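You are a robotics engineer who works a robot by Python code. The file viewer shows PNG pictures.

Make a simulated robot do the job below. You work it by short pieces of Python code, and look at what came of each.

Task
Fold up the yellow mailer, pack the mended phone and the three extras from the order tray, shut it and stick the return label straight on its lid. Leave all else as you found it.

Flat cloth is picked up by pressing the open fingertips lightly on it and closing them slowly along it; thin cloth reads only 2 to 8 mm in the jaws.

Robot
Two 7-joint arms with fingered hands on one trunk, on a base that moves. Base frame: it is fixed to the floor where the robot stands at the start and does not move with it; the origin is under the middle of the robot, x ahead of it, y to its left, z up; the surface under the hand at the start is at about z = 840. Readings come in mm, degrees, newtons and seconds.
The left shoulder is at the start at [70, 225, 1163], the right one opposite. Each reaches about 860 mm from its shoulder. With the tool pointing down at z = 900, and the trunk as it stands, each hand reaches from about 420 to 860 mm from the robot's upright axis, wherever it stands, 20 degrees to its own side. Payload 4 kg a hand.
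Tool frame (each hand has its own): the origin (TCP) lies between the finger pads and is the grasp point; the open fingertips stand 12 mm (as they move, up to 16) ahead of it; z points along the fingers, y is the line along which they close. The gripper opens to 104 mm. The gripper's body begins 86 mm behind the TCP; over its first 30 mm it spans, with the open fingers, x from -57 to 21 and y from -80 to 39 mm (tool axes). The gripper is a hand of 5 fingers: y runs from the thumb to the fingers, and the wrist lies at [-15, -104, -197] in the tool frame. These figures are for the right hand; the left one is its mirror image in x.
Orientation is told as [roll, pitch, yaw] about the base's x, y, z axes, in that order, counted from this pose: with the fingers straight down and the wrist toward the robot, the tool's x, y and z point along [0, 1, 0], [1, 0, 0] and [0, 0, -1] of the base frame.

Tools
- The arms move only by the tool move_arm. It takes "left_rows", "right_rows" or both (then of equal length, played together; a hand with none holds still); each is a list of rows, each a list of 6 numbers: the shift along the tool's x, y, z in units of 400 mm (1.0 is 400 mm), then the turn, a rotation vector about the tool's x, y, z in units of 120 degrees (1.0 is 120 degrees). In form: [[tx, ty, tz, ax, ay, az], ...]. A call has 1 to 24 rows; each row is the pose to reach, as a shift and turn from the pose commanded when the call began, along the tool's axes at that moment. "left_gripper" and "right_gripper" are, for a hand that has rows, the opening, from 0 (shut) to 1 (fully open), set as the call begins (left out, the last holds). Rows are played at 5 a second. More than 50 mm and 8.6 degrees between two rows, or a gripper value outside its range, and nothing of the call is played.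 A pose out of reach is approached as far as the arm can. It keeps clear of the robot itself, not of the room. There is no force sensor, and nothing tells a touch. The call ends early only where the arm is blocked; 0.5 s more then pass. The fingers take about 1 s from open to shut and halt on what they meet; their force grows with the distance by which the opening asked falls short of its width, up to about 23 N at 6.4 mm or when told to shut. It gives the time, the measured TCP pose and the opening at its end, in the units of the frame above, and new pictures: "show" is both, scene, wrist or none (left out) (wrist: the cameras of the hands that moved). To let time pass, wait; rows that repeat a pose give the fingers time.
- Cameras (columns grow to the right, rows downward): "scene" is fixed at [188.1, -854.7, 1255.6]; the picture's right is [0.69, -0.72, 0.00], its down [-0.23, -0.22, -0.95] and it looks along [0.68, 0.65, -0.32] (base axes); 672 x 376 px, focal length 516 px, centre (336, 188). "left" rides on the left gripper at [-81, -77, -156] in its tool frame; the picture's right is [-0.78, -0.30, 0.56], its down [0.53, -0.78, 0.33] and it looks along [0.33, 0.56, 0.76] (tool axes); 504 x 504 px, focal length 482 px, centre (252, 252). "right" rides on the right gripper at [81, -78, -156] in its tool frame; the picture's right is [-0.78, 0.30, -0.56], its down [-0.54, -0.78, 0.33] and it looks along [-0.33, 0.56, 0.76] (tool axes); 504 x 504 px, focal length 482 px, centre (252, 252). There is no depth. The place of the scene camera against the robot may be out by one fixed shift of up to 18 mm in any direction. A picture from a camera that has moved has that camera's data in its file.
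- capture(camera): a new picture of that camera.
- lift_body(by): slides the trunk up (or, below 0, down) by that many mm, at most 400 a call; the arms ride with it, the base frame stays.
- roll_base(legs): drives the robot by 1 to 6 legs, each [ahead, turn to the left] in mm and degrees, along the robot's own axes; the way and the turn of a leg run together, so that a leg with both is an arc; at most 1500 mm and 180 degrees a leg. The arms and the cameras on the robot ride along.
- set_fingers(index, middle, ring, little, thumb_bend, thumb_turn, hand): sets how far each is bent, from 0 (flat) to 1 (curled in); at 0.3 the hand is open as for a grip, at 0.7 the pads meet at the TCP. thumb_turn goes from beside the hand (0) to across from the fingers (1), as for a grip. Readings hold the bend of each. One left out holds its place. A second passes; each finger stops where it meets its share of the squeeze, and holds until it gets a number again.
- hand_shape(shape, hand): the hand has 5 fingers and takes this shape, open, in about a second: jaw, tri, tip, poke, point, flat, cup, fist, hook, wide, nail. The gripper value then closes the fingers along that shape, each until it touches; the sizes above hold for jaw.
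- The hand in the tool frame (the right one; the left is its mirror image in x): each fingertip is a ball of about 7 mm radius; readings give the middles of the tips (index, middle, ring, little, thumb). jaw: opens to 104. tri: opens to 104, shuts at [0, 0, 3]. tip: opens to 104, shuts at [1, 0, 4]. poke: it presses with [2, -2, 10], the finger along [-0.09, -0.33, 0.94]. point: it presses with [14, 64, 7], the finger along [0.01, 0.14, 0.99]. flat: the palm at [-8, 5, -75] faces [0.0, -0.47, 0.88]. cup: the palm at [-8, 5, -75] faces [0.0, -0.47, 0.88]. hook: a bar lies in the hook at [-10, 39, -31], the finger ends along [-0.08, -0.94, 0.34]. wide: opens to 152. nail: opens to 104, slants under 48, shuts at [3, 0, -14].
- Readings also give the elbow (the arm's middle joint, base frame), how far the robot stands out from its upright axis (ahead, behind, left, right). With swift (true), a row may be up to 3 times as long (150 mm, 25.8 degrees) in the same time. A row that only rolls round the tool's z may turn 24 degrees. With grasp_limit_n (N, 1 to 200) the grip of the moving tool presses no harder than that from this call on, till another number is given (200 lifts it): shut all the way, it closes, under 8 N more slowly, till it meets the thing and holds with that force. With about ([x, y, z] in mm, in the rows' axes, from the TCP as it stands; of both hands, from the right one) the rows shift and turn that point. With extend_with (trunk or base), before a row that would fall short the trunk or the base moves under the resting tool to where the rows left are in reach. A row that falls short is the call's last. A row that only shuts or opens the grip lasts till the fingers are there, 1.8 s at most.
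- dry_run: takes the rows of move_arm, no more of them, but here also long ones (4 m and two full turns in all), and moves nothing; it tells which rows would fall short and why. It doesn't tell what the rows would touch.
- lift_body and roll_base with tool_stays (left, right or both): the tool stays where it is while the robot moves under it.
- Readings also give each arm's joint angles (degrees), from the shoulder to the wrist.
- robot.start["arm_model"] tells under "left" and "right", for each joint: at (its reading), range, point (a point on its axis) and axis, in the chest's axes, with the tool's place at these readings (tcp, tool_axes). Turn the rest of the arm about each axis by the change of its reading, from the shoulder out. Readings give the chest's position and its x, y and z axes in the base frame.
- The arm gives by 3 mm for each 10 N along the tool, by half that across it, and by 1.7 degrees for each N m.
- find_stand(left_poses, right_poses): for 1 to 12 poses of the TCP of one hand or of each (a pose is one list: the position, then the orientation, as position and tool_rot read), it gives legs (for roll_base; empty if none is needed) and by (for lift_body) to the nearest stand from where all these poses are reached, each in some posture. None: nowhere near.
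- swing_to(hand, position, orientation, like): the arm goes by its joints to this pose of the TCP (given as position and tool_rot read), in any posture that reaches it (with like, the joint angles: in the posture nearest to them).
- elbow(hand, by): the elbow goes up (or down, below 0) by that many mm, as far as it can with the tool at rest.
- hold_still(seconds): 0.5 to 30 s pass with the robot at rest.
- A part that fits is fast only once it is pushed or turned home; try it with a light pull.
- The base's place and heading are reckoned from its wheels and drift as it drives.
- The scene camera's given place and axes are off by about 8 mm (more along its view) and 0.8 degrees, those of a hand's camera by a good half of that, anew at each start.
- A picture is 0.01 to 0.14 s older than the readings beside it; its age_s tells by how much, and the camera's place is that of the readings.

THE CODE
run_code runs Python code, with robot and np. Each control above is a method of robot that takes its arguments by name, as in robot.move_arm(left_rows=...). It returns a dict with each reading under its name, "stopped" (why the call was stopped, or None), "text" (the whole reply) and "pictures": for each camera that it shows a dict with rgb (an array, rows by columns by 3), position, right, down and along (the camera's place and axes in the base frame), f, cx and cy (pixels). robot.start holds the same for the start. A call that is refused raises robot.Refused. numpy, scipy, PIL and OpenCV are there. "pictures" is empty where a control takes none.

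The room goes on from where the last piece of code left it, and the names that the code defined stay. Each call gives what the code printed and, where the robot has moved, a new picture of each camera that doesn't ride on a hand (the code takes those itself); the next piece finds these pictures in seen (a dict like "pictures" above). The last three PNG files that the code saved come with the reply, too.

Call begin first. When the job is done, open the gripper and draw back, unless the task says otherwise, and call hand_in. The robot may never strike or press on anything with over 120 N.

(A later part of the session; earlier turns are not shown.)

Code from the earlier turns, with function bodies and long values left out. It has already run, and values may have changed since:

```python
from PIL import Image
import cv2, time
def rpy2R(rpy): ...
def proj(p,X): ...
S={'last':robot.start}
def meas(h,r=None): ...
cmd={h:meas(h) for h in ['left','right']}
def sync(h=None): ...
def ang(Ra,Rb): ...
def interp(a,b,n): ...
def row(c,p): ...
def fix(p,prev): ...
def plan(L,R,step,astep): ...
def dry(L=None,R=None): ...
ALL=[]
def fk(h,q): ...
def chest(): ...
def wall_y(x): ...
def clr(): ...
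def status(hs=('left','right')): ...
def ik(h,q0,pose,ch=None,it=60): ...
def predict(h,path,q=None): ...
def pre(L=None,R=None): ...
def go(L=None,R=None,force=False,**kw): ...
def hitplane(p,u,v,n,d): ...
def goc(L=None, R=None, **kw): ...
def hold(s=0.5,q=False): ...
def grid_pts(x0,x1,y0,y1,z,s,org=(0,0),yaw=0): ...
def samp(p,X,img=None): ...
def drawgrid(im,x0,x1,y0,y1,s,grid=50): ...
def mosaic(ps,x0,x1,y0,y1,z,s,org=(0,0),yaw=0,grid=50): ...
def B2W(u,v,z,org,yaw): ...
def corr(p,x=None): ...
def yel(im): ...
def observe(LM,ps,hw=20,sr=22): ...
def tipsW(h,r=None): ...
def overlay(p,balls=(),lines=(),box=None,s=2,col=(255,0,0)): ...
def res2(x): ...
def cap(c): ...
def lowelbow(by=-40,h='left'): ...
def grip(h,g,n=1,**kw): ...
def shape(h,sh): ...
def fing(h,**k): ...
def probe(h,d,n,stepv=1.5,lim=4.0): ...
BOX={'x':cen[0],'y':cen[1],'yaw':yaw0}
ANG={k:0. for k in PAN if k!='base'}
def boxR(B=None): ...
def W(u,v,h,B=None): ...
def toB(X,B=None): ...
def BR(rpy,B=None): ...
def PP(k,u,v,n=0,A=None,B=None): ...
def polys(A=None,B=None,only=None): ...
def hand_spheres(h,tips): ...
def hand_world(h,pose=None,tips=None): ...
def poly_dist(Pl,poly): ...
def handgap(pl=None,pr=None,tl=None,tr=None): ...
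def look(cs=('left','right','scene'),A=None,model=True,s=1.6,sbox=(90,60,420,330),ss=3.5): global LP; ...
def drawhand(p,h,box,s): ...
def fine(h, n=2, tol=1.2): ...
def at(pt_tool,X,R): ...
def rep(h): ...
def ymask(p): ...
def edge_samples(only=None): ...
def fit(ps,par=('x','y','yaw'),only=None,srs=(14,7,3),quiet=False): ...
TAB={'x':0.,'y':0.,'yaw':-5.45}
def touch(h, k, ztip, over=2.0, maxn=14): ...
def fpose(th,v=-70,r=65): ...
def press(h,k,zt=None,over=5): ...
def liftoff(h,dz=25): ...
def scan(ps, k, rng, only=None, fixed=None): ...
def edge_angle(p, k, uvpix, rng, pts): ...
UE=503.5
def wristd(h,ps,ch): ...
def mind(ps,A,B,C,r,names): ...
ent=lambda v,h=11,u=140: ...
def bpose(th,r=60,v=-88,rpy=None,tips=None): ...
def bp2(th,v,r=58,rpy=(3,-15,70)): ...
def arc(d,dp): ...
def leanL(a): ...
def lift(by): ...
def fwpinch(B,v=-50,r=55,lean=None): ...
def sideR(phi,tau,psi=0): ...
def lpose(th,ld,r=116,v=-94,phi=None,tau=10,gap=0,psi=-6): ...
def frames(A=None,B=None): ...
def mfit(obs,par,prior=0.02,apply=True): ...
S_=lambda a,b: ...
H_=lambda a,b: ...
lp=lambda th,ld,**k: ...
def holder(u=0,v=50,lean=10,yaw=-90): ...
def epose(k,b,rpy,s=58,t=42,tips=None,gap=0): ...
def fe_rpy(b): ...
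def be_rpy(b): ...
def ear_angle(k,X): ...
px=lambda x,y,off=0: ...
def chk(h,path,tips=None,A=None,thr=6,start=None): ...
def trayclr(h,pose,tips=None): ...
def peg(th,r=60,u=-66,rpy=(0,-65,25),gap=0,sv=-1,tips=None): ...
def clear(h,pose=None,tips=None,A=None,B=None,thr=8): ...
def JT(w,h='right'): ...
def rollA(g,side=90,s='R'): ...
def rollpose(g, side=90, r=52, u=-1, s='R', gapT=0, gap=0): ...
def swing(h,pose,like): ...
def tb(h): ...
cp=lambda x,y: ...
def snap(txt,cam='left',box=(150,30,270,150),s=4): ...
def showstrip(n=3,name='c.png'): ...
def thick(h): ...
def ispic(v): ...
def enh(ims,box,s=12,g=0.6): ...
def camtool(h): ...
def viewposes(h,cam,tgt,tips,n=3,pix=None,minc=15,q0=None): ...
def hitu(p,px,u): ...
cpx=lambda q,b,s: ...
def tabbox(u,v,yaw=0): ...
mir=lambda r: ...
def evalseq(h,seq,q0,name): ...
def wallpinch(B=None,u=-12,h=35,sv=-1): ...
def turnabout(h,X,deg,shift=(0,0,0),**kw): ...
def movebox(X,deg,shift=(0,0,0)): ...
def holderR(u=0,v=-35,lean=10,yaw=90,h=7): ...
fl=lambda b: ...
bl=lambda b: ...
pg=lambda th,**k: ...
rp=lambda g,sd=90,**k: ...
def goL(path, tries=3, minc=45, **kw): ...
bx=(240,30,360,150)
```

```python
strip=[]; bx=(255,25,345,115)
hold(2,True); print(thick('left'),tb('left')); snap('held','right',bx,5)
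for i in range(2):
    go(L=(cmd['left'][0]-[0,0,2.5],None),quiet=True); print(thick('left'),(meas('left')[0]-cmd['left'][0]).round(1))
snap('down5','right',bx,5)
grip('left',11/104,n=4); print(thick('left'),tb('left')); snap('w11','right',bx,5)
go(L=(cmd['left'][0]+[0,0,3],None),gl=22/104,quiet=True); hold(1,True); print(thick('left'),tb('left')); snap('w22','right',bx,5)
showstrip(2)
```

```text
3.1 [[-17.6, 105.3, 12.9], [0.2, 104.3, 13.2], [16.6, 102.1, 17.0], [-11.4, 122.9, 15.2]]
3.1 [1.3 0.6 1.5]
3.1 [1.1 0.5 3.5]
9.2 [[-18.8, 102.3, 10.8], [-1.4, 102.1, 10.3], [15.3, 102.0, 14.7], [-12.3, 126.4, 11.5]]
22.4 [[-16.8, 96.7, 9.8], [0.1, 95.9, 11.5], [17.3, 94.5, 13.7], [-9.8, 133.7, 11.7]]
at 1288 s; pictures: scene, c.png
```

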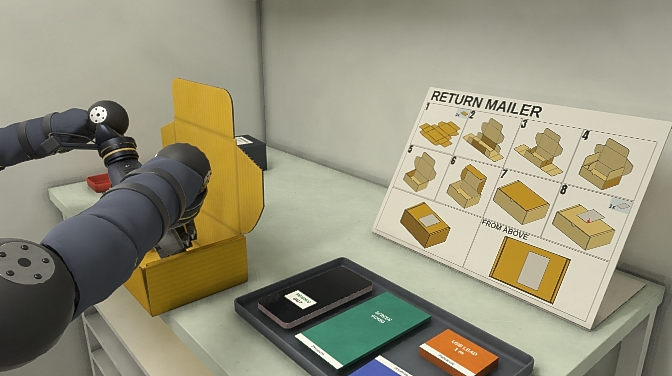

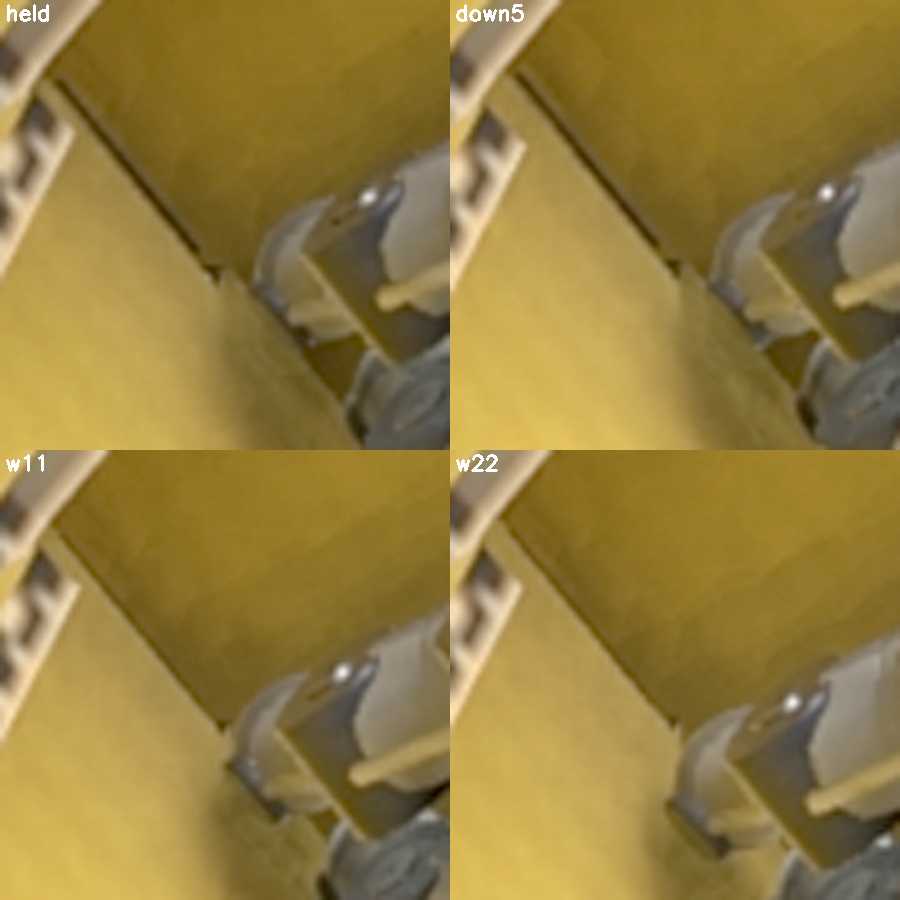

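```python
ANG.update(rollA(180,s='L')); ANG['feL']=ANG['beL']=90
grip('left',30/104,n=2); sync('left')
go(L=(cmd['left'][0]+[0,0,22],None),step=8,quiet=True)
go(R=(cmd['right'][0]+[0,0,20],None),step=8,quiet=True); sync('right')
go(R=(cmd['right'][0]+[0,0,85],None),step=15,quiet=True)
go(R=(cmd['right'][0]+[-50,-90,20],BR([0,-20,65])))
look(); fit(list(LP.values()),par=('x','y','yaw')); look(sbox=(20,60,330,376),ss=3)
ims=[cap('right')['rgb'] for i in range(4)]; c=proj(ALL[-1],W(0,110,0)).round().astype(int); print(c)
Image.fromarray(enh(ims,(max(c[0]-90,0),max(c[1]-90,0),c[0]+90,c[1]+90),s=5,g=0.7)).save('c.png')
```

```text
right pos [ 494.6 -257.9  975.9] rpy [  0.  -20.1  59.8] w 43.5 err [-0.6  0.3  2.1] 0.1° J [  7  76 -20 116 114 -40 -52]
  elbows [ 341.  286. 1004.] [ 146. -545. 1161.] wallclr 137 chest [  49.   -0. 1241.] t 1294.0
fit {'x': 549.2, 'y': -125.9, 'yaw': -5.7} n [19, 200, 294] med 0.56
[125 172]
at 1294 s; pictures: scene, s.png, h.png, c.png
```

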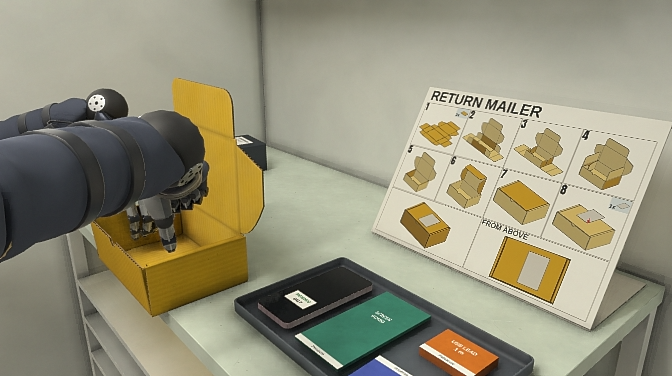

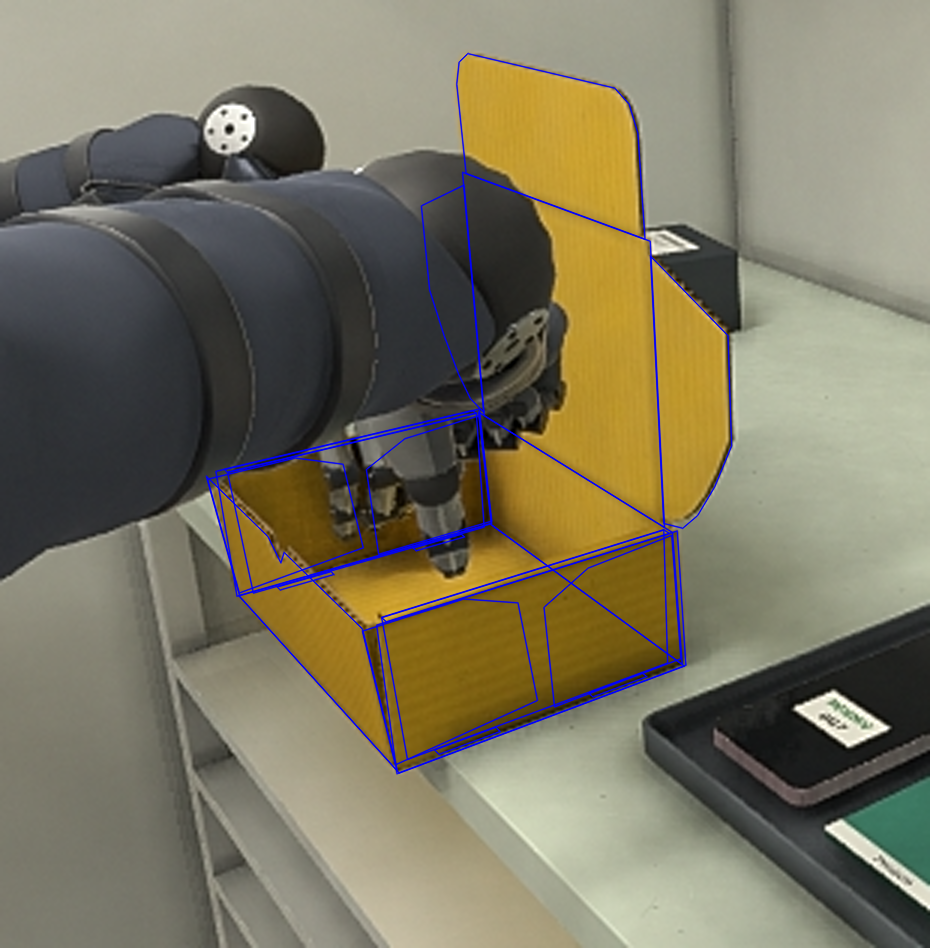

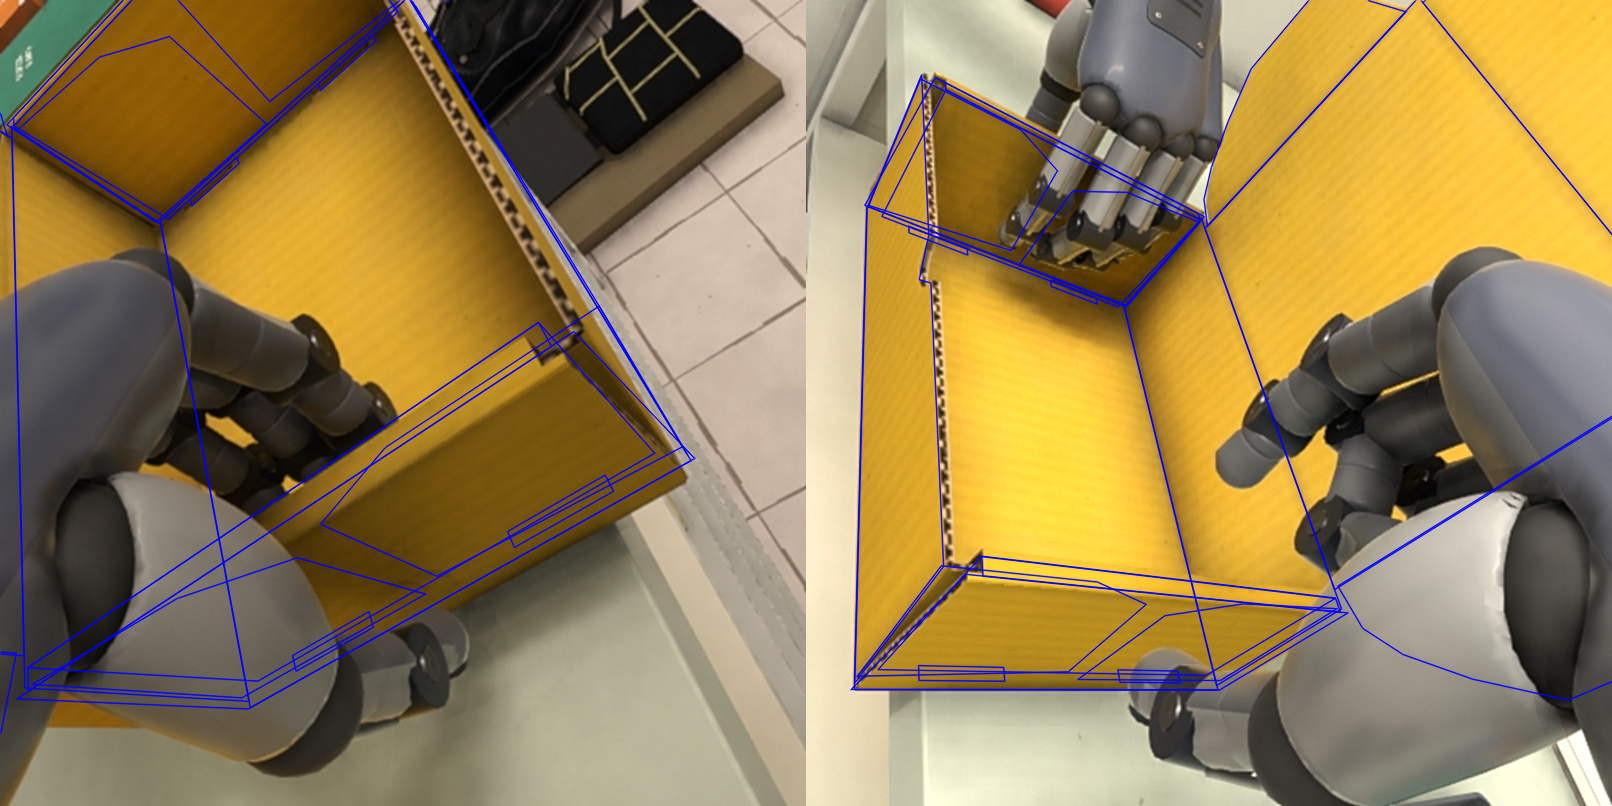

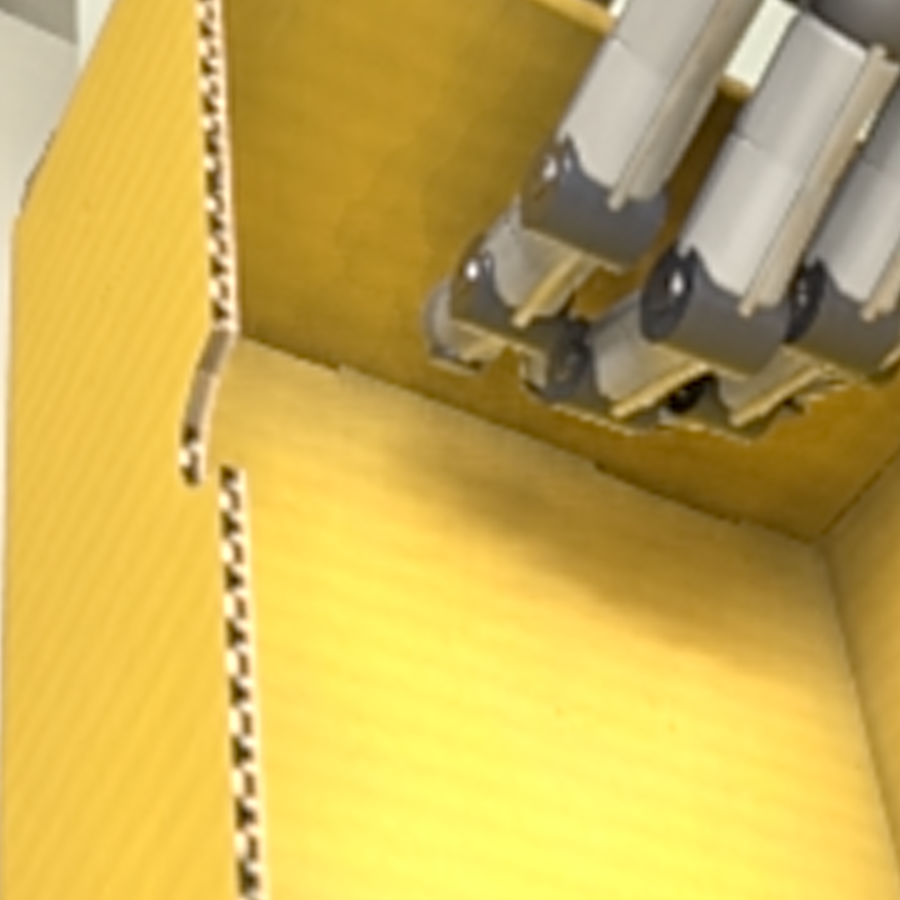

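```python
BOX.update(y=-124.5)
grip('left',0,n=5,grasp_limit_n=200); print(thick('left'),tb('left')); sync('left')
eu=boxR(TAB)[:,0]; ev=boxR(TAB)[:,1]
d=eu*(UE+84-toB(W(0,0,0),TAB)[0])+ev*10
go(L=(cmd['left'][0]+d,None),step=4); movebox(W(0,0,0),0,d)
look(); fit(list(LP.values()),par=('x','y','yaw')); print(toB(W(0,0,0),TAB))
look(sbox=(20,60,330,376),ss=3)
```

```text
2.8 [[-18.4, 107.3, 31.2], [-0.8, 107.7, 32.1], [15.7, 107.4, 35.6], [-11.7, 125.2, 31.7]]
left pos [577.2  -2.5 878.6] rpy [ -0.2   0.1 -95.4] w 2.8 err [-3.  -0.3 -0.2] 0.2° J [ 44  12 -42  78  67 -83 -55]
  elbows [ 354.  280. 1018.] [ 147. -542. 1157.] wallclr 142 chest [  50.   -0. 1241.] t 1298.8
fit {'x': 582.7, 'y': -117.4, 'yaw': -1.8} n [7, 202, 305] med 0.68
[591.22538101 -61.54636131   0.        ]
at 1299 s; pictures: scene, s.png, h.png
```

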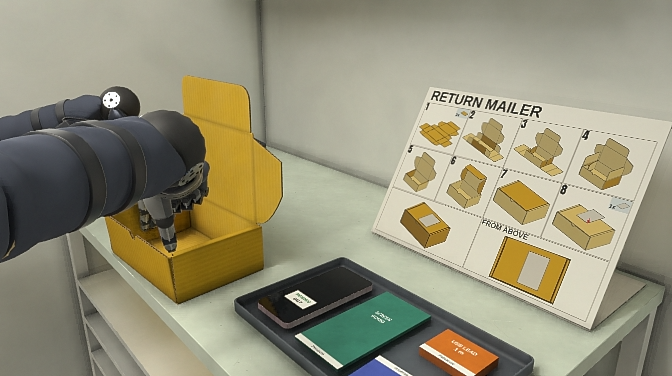

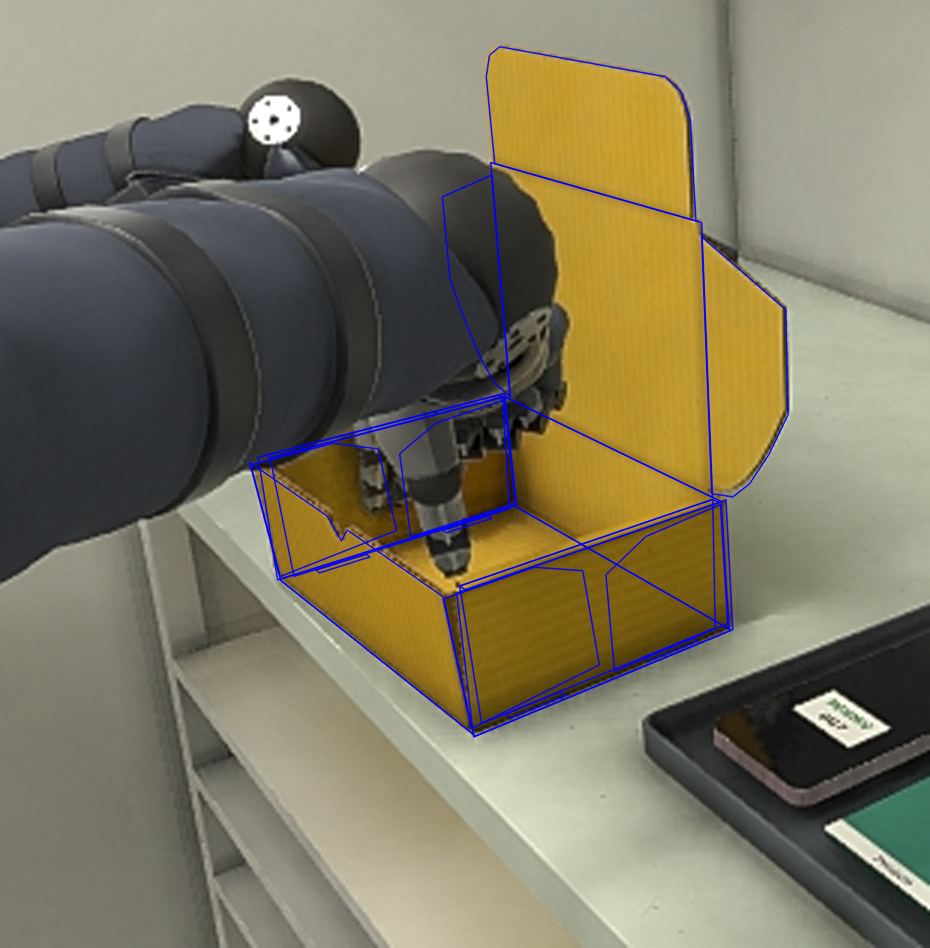

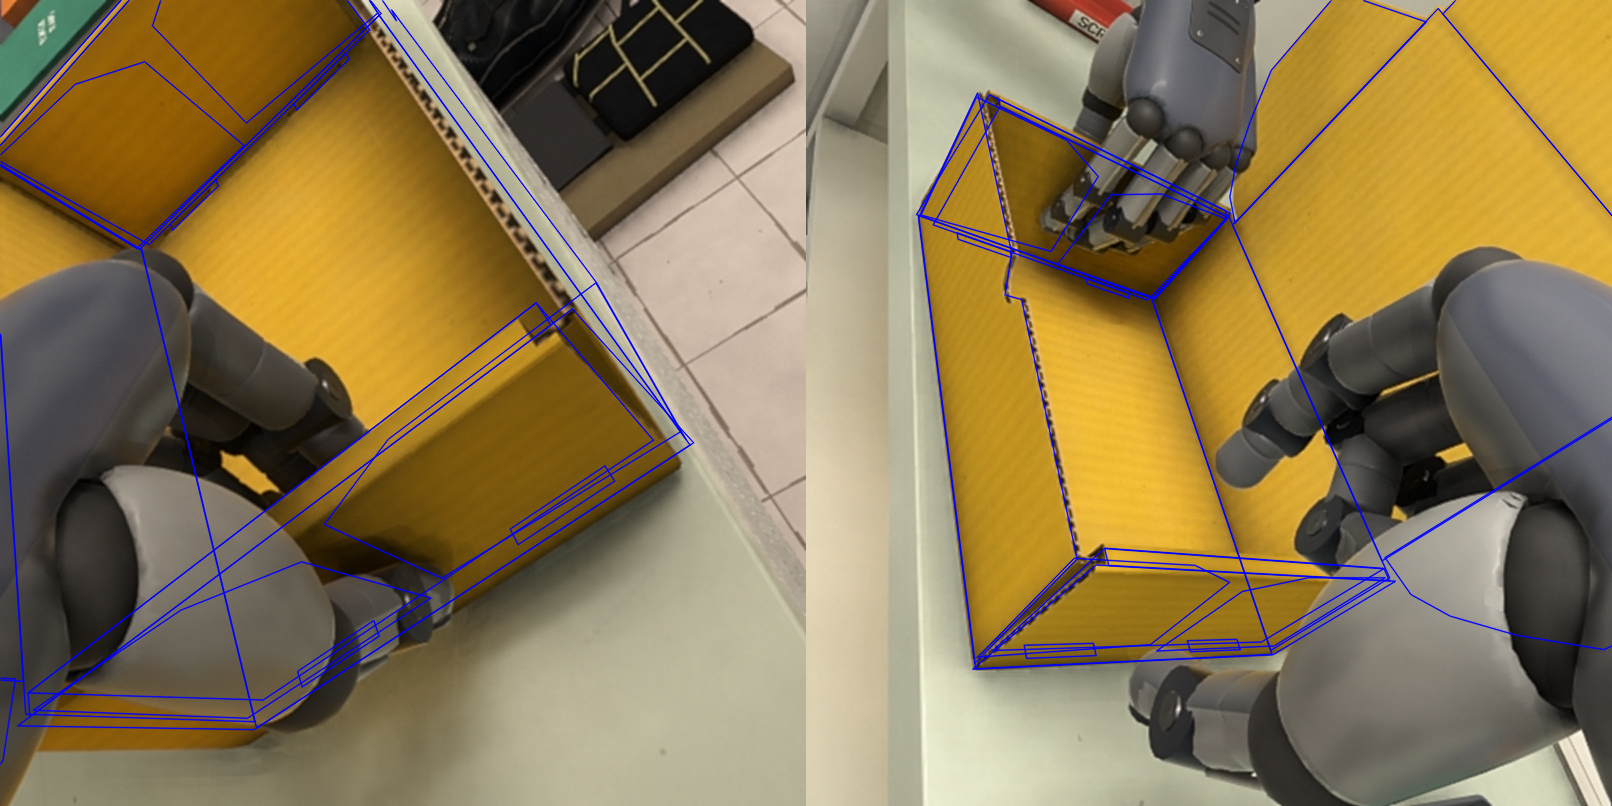

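```python
sync('right'); shape('right','poke'); hold(1,True); PKR=np.array(S['last']['right_fingertips']); print(PKR[0])
Rp=BR([0,-15,45])
a=at(PKR[0],W(-5,-112.5,93),Rp); path=[(a[0]+[-15,-10,30],Rp),a]
print(chk('right',path,PKR,thr=15)); pre(R=path)
go(R=path,step=20); fine('right'); rep('right')
pR=cap('right'); pL=cap('left')
c=proj(pR,W(-5,-113,80)).round().astype(int); A_=overlay(pR,balls=[tipsW('right')[0]],lines=polys(only=['spR','sideR']),box=(c[0]-75,c[1]-75,c[0]+75,min(c[1]+75,504)),s=5)
print(c); B_=overlay(pL,balls=[tipsW('right')[0]],lines=polys(only=['spR']),box=(0,0,250,250),s=3)
Image.fromarray(A_).save('c.png'); Image.fromarray(B_).save('d.png')
```

```text
[ 3.9 -8.4 -0.8]
{'hand': (159, 'palm', 'i1'), 'sideR': ('i3', 8.3), 'spR': ('i3', 7.5), 'inR': ('i3', 7.5)}
pred right J [ 28.  59. -36. 109.  73. -43. -13.] maxerr 0.0 elbow [ 216. -501. 1087.] 
right pos [ 580.9 -228.2  937.2] rpy [  0.  -14.9  43. ] w 0.2 err [-1.9 -1.3 -0.7] 0.2° J [ 26  58 -35 109  72 -43 -13]
  elbows [ 354.  281. 1016.] [ 214. -502. 1084.] wallclr 141 chest [  51.   -2. 1242.] t 1303.1
right tips box [[-4.5, -112.5, 92.8], [-9.8, -101.7, 131.6]] tool [4.3, -8.7, -1.1] [15.6, 4.9, -37.6] lag [ 1.1 -0.  -0.4]
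[222 374]
at 1304 s; pictures: scene, c.png, d.png
```

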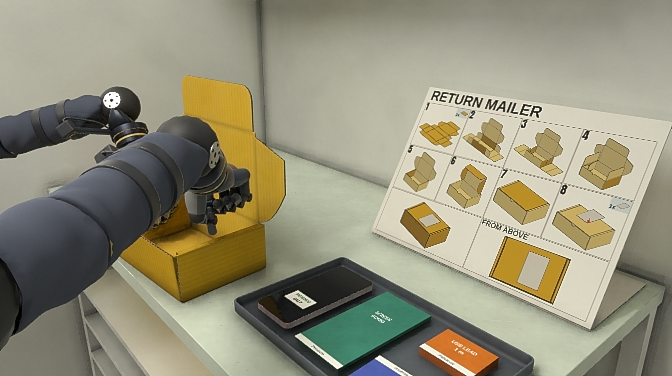

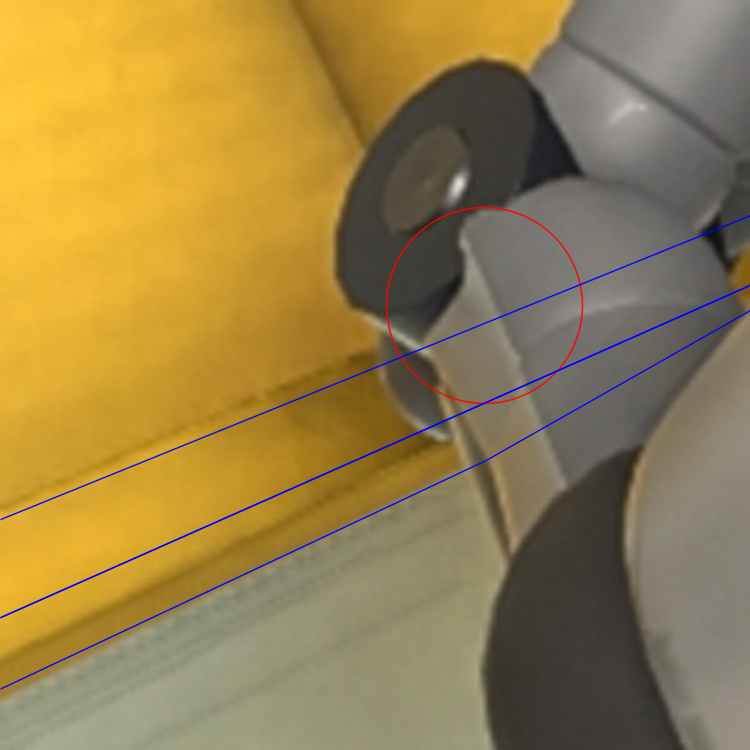

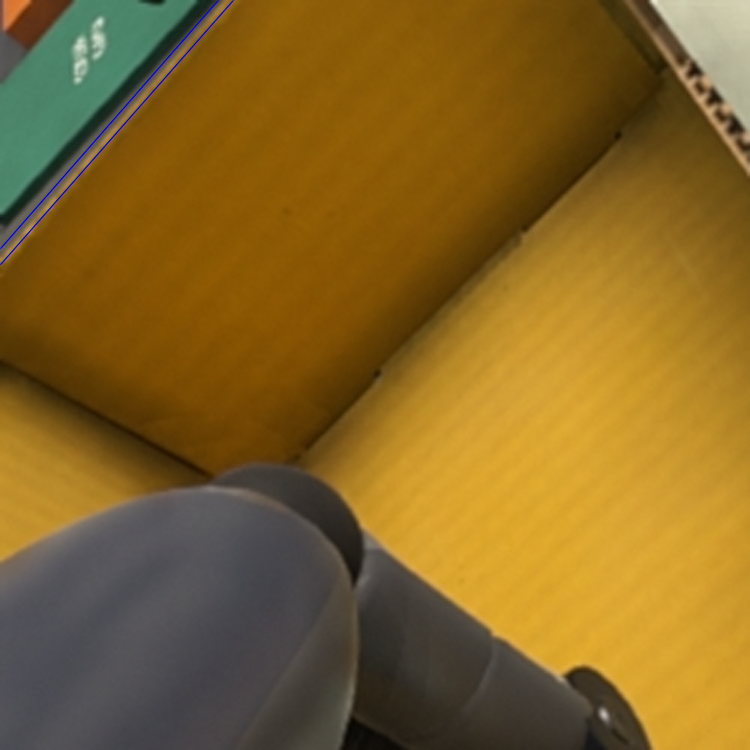

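```python
strip=[]; bx=(100,25,220,145); snap('before','left',bx,4)
go(R=(cmd['right'][0]-[0,0,5],None),step=3,quiet=True)
for i in range(8):
    go(R=(cmd['right'][0]-[0,0,2],None),quiet=True); lag=meas('right')[0]-cmd['right'][0]; print(toB(tipsW('right')[0]).round(1),lag.round(1))
    if lag[2]>8: break
hold(6,True); snap('pressed','left',bx,4)
go(R=(cmd['right'][0]+[0,0,30],None),step=6,quiet=True); snap('after','left',bx,4)
showstrip()
```

```text
[  -3.9 -111.3   86.8] [1.7 1.1 0.6]
[  -4.7 -111.3   84.3] [0.9 1.2 0.1]
[  -3.9 -111.3   82.6] [0.7 1.  2. ]
[  -2.6 -109.3   83.6] [-0.1  1.6  4.3]
[  -2.7 -109.6   83.3] [-0.5  1.4  6.2]
[  -2.4 -109.7   83.7] [-0.2  1.3  8.6]
at 1316 s; pictures: scene, c.png
```

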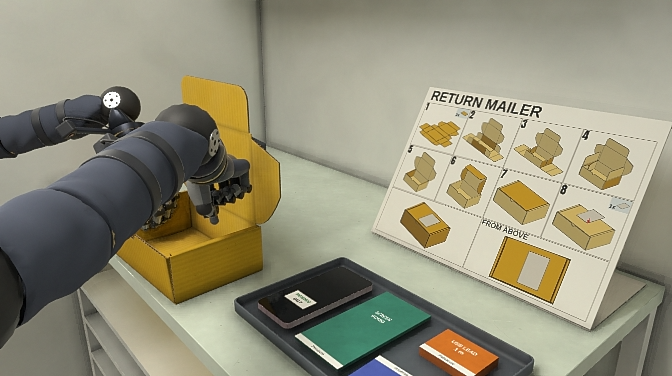

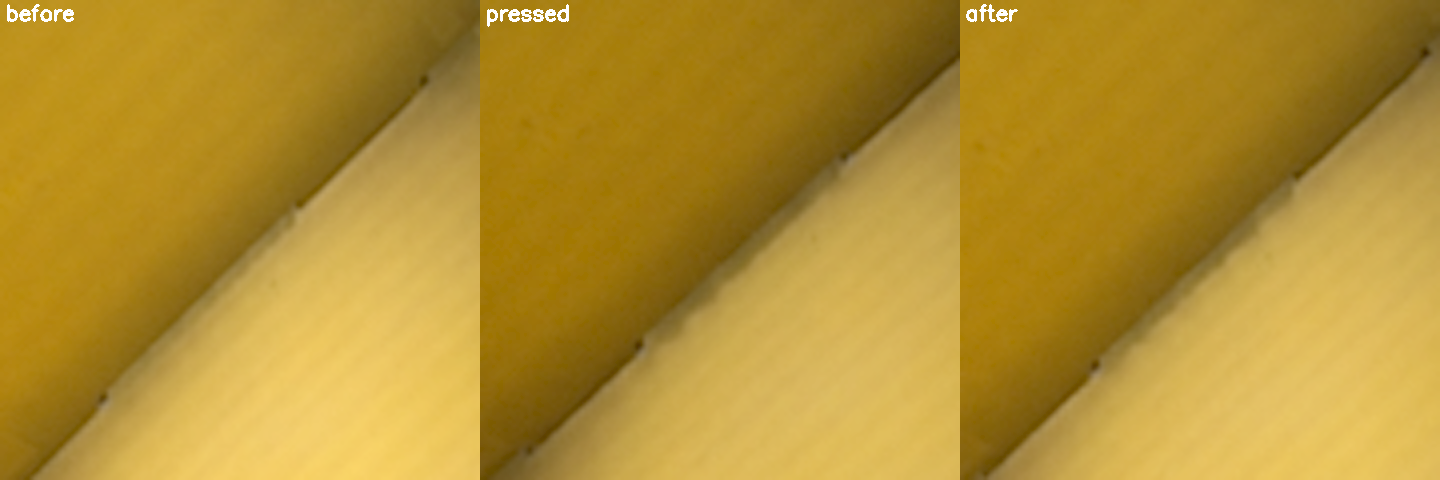

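```python
grip('left',40/104,n=4); sync('left')
goL([(cmd['left'][0]+[0,0,75],None),(W(-40,150,150),BR([0,-10,-75]))],step=20)
sync('right'); go(R=(cmd['right'][0]+[-30,-60,50],None),quiet=True)
shape('right','jaw')
TP=[]
for pos,rpy in [((560,-420,1060),(0,10,30)),((600,-520,1040),(0,15,20)),((620,-380,1020),(0,15,60))]:
    go(R=(np.array(pos,float),rpy2R(rpy))); hold(0.5,True); TP.append(cap('right'))
Image.fromarray(np.hstack([cv2.resize(p['rgb'],None,fx=1.3,fy=1.3,interpolation=cv2.INTER_CUBIC) for p in TP])).save('h.png')
```

```text
left pos [548.8  35.9 995.5] rpy [  0.1 -10.3 -77.3] w 38.7 err [1.3 2.1 2. ] 0.5° J [ 38  22 -30 105  68 -84 -29]
  elbows [ 326.  336. 1008.] [ 215. -503. 1089.] wallclr 89 chest [  49.   -0. 1243.] t 1320.2
right pos [ 559.2 -420.9 1059.1] rpy [ 0.2  9.8 29.8] w 104.0 err [-0.8 -0.9 -0.9] 0.4° J [ 48  70 -30  96  84 -83 -13]
  elbows [ 324.  336. 1009.] [ 220. -533. 1171.] wallclr 89 chest [ 5.000e+01 -1.000e+00  1.243e+03] t 1323.7
right pos [ 600.3 -517.3 1038.5] rpy [ 0.1 15.  20.1] w 104.0 err [ 0.3  2.7 -1.5] 0.1° J [ 57  62 -34  70  75 -88 -22]
  elbows [ 324.  336. 1009.] [ 264. -515. 1167.] wallclr 89 chest [ 4.900e+01 -1.000e+00  1.243e+03] t 1325.6
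right pos [ 622.5 -380.1 1018.4] rpy [ 0.2 14.9 60.3] w 104.0 err [ 2.5 -0.1 -1.6] 0.3° J [ 60  50 -40  75  80 -94 -45]
  elbows [ 326.  336. 1005.] [ 315. -470. 1143.] wallclr 88 chest [ 5.000e+01 -1.000e+00  1.241e+03] t 1327.8
at 1328 s; pictures: scene, h.png
```

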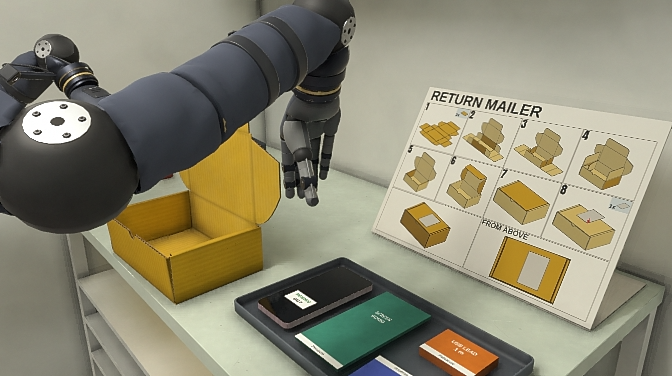

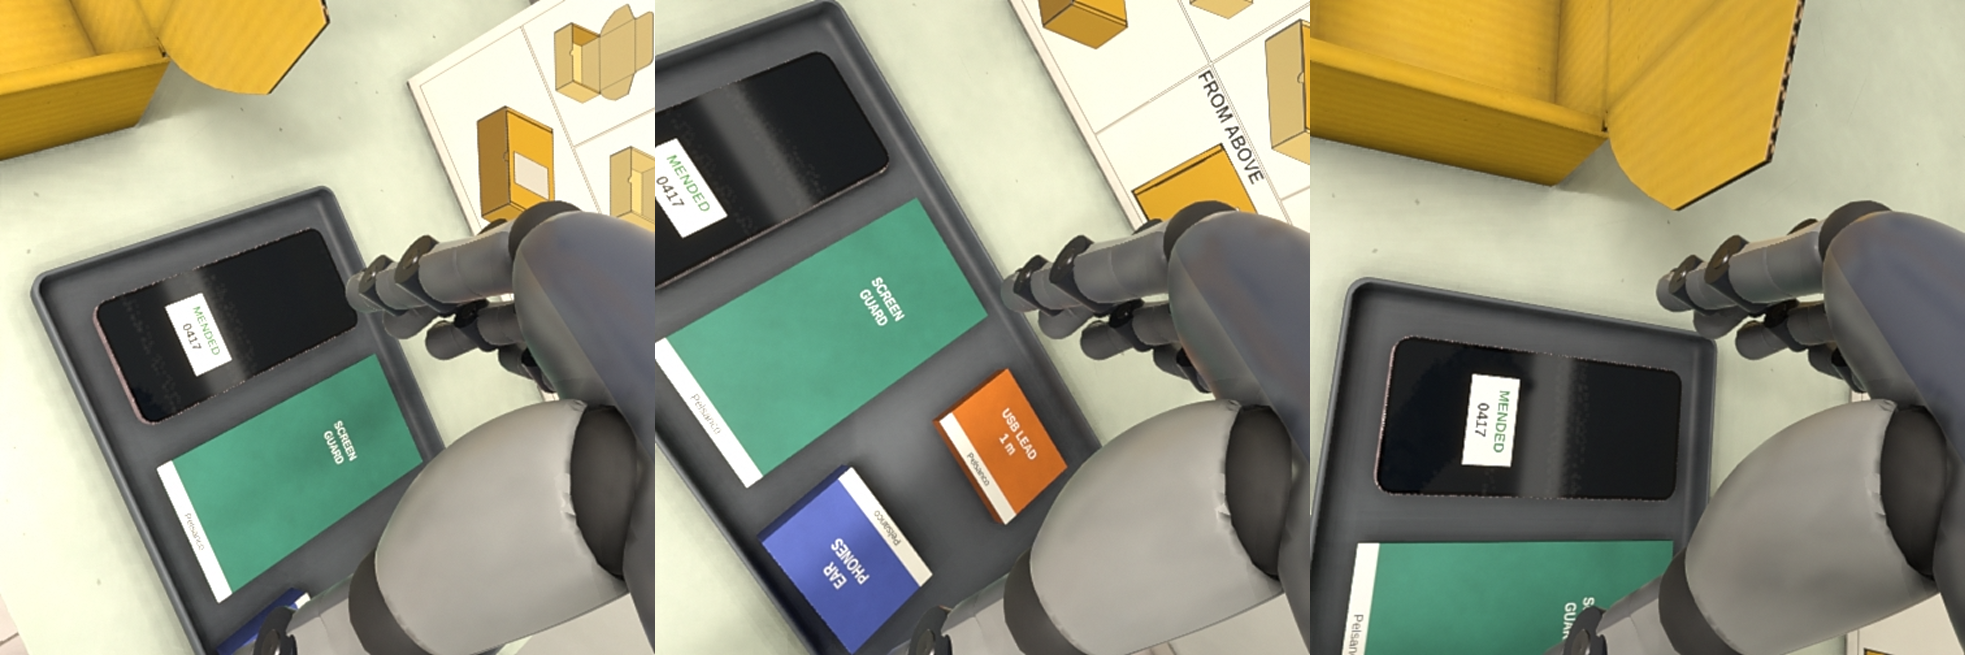

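```python
for pos,rpy in [((545,-630,1000),(0,10,25)),((560,-600,960),(0,-15,60))]:
    go(R=[(np.array([580,-480,1030.]),None),(np.array(pos,float),rpy2R(rpy))] if len(TP)==3 else (np.array(pos,float),rpy2R(rpy))); hold(0.5,True); TP.append(cap('right'))
SC=cap('scene')
Image.fromarray(np.hstack([cv2.resize(p['rgb'],None,fx=2,fy=2,interpolation=cv2.INTER_CUBIC) for p in TP[3:5]])).save('h.png')
Image.fromarray(np.hstack([cv2.resize(p['rgb'],None,fx=2,fy=2,interpolation=cv2.INTER_CUBIC) for p in TP[0:2]])).save('d.png')
SCm=dict(SC); SCm['rgb']=np.median(np.stack([p['rgb'] for p in ALL if p['rgb'].shape[0]==376][-40:]),0).astype(np.uint8)
Image.fromarray(overlay(SCm,box=(220,245,540,376),s=5)).save('s.png')
```

```text
right pos [ 545.6 -629.6  996. ] rpy [ 0.4 10.1 25.1] w 104.0 err [ 0.6  0.4 -4. ] 0.4° J [ 47  71 -30  57  89 -80 -48]
  elbows [ 326.  336. 1005.] [ 216. -536. 1172.] wallclr 88 chest [ 5.000e+01 -1.000e+00  1.241e+03] t 1330.8
right pos [ 557.9 -601.4  962.4] rpy [  0.8 -13.3  56.7] w 104.0 err [-2.1 -1.4  2.4] 3.6° J [  72   53  -29    2   90 -100 -109]
  elbows [ 327.  336. 1006.] [ 321. -485. 1192.] wallclr 89 chest [  48.   -0. 1238.] t 1333.2
at 1334 s; pictures: scene, s.png
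```

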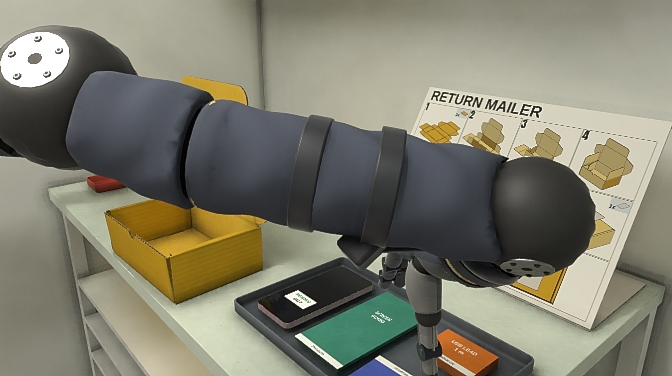

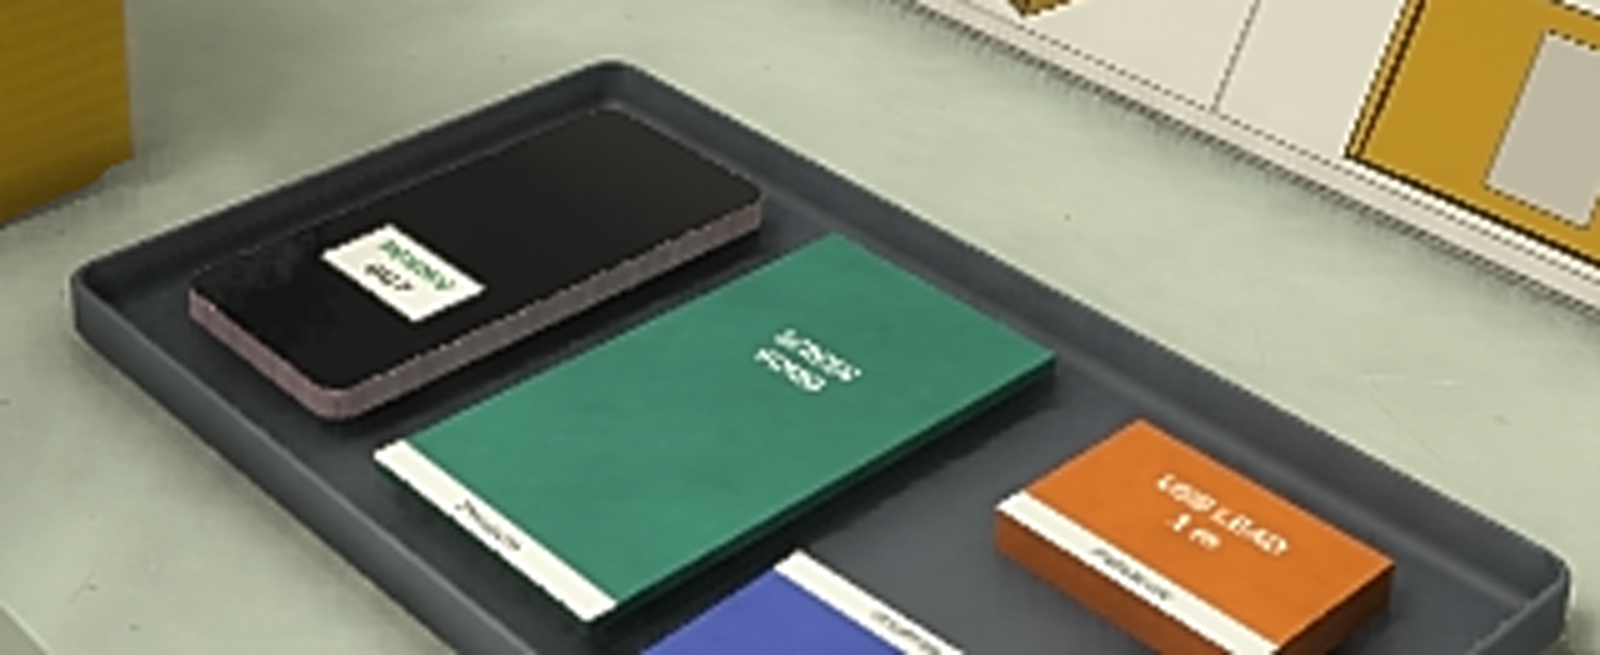

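```python
sync('right'); go(R=(np.array([540,-520,1020.]),rpy2R([0,0,40])))
Image.fromarray(np.hstack([cv2.resize(p['rgb'],None,fx=1.9,fy=1.9,interpolation=cv2.INTER_CUBIC) for p in TP[3:5]])).save('h.png')
Image.fromarray(np.hstack([cv2.resize(p['rgb'],None,fx=1.9,fy=1.9,interpolation=cv2.INTER_CUBIC) for p in TP[0:2]])).save('d.png')
```

```text
right pos [ 537.  -519.8 1017.4] rpy [-0.5  0.2 40.2] w 104.0 err [-3.   0.2 -2.6] 0.6° J [ 20  77 -10  82 103 -73 -48]
  elbows [ 322.  338. 1007.] [ 162. -543. 1174.] wallclr 87 chest [5.00e+01 1.00e+00 1.24e+03] t 1335.5
at 1336 s; pictures: scene, h.png, d.png
```

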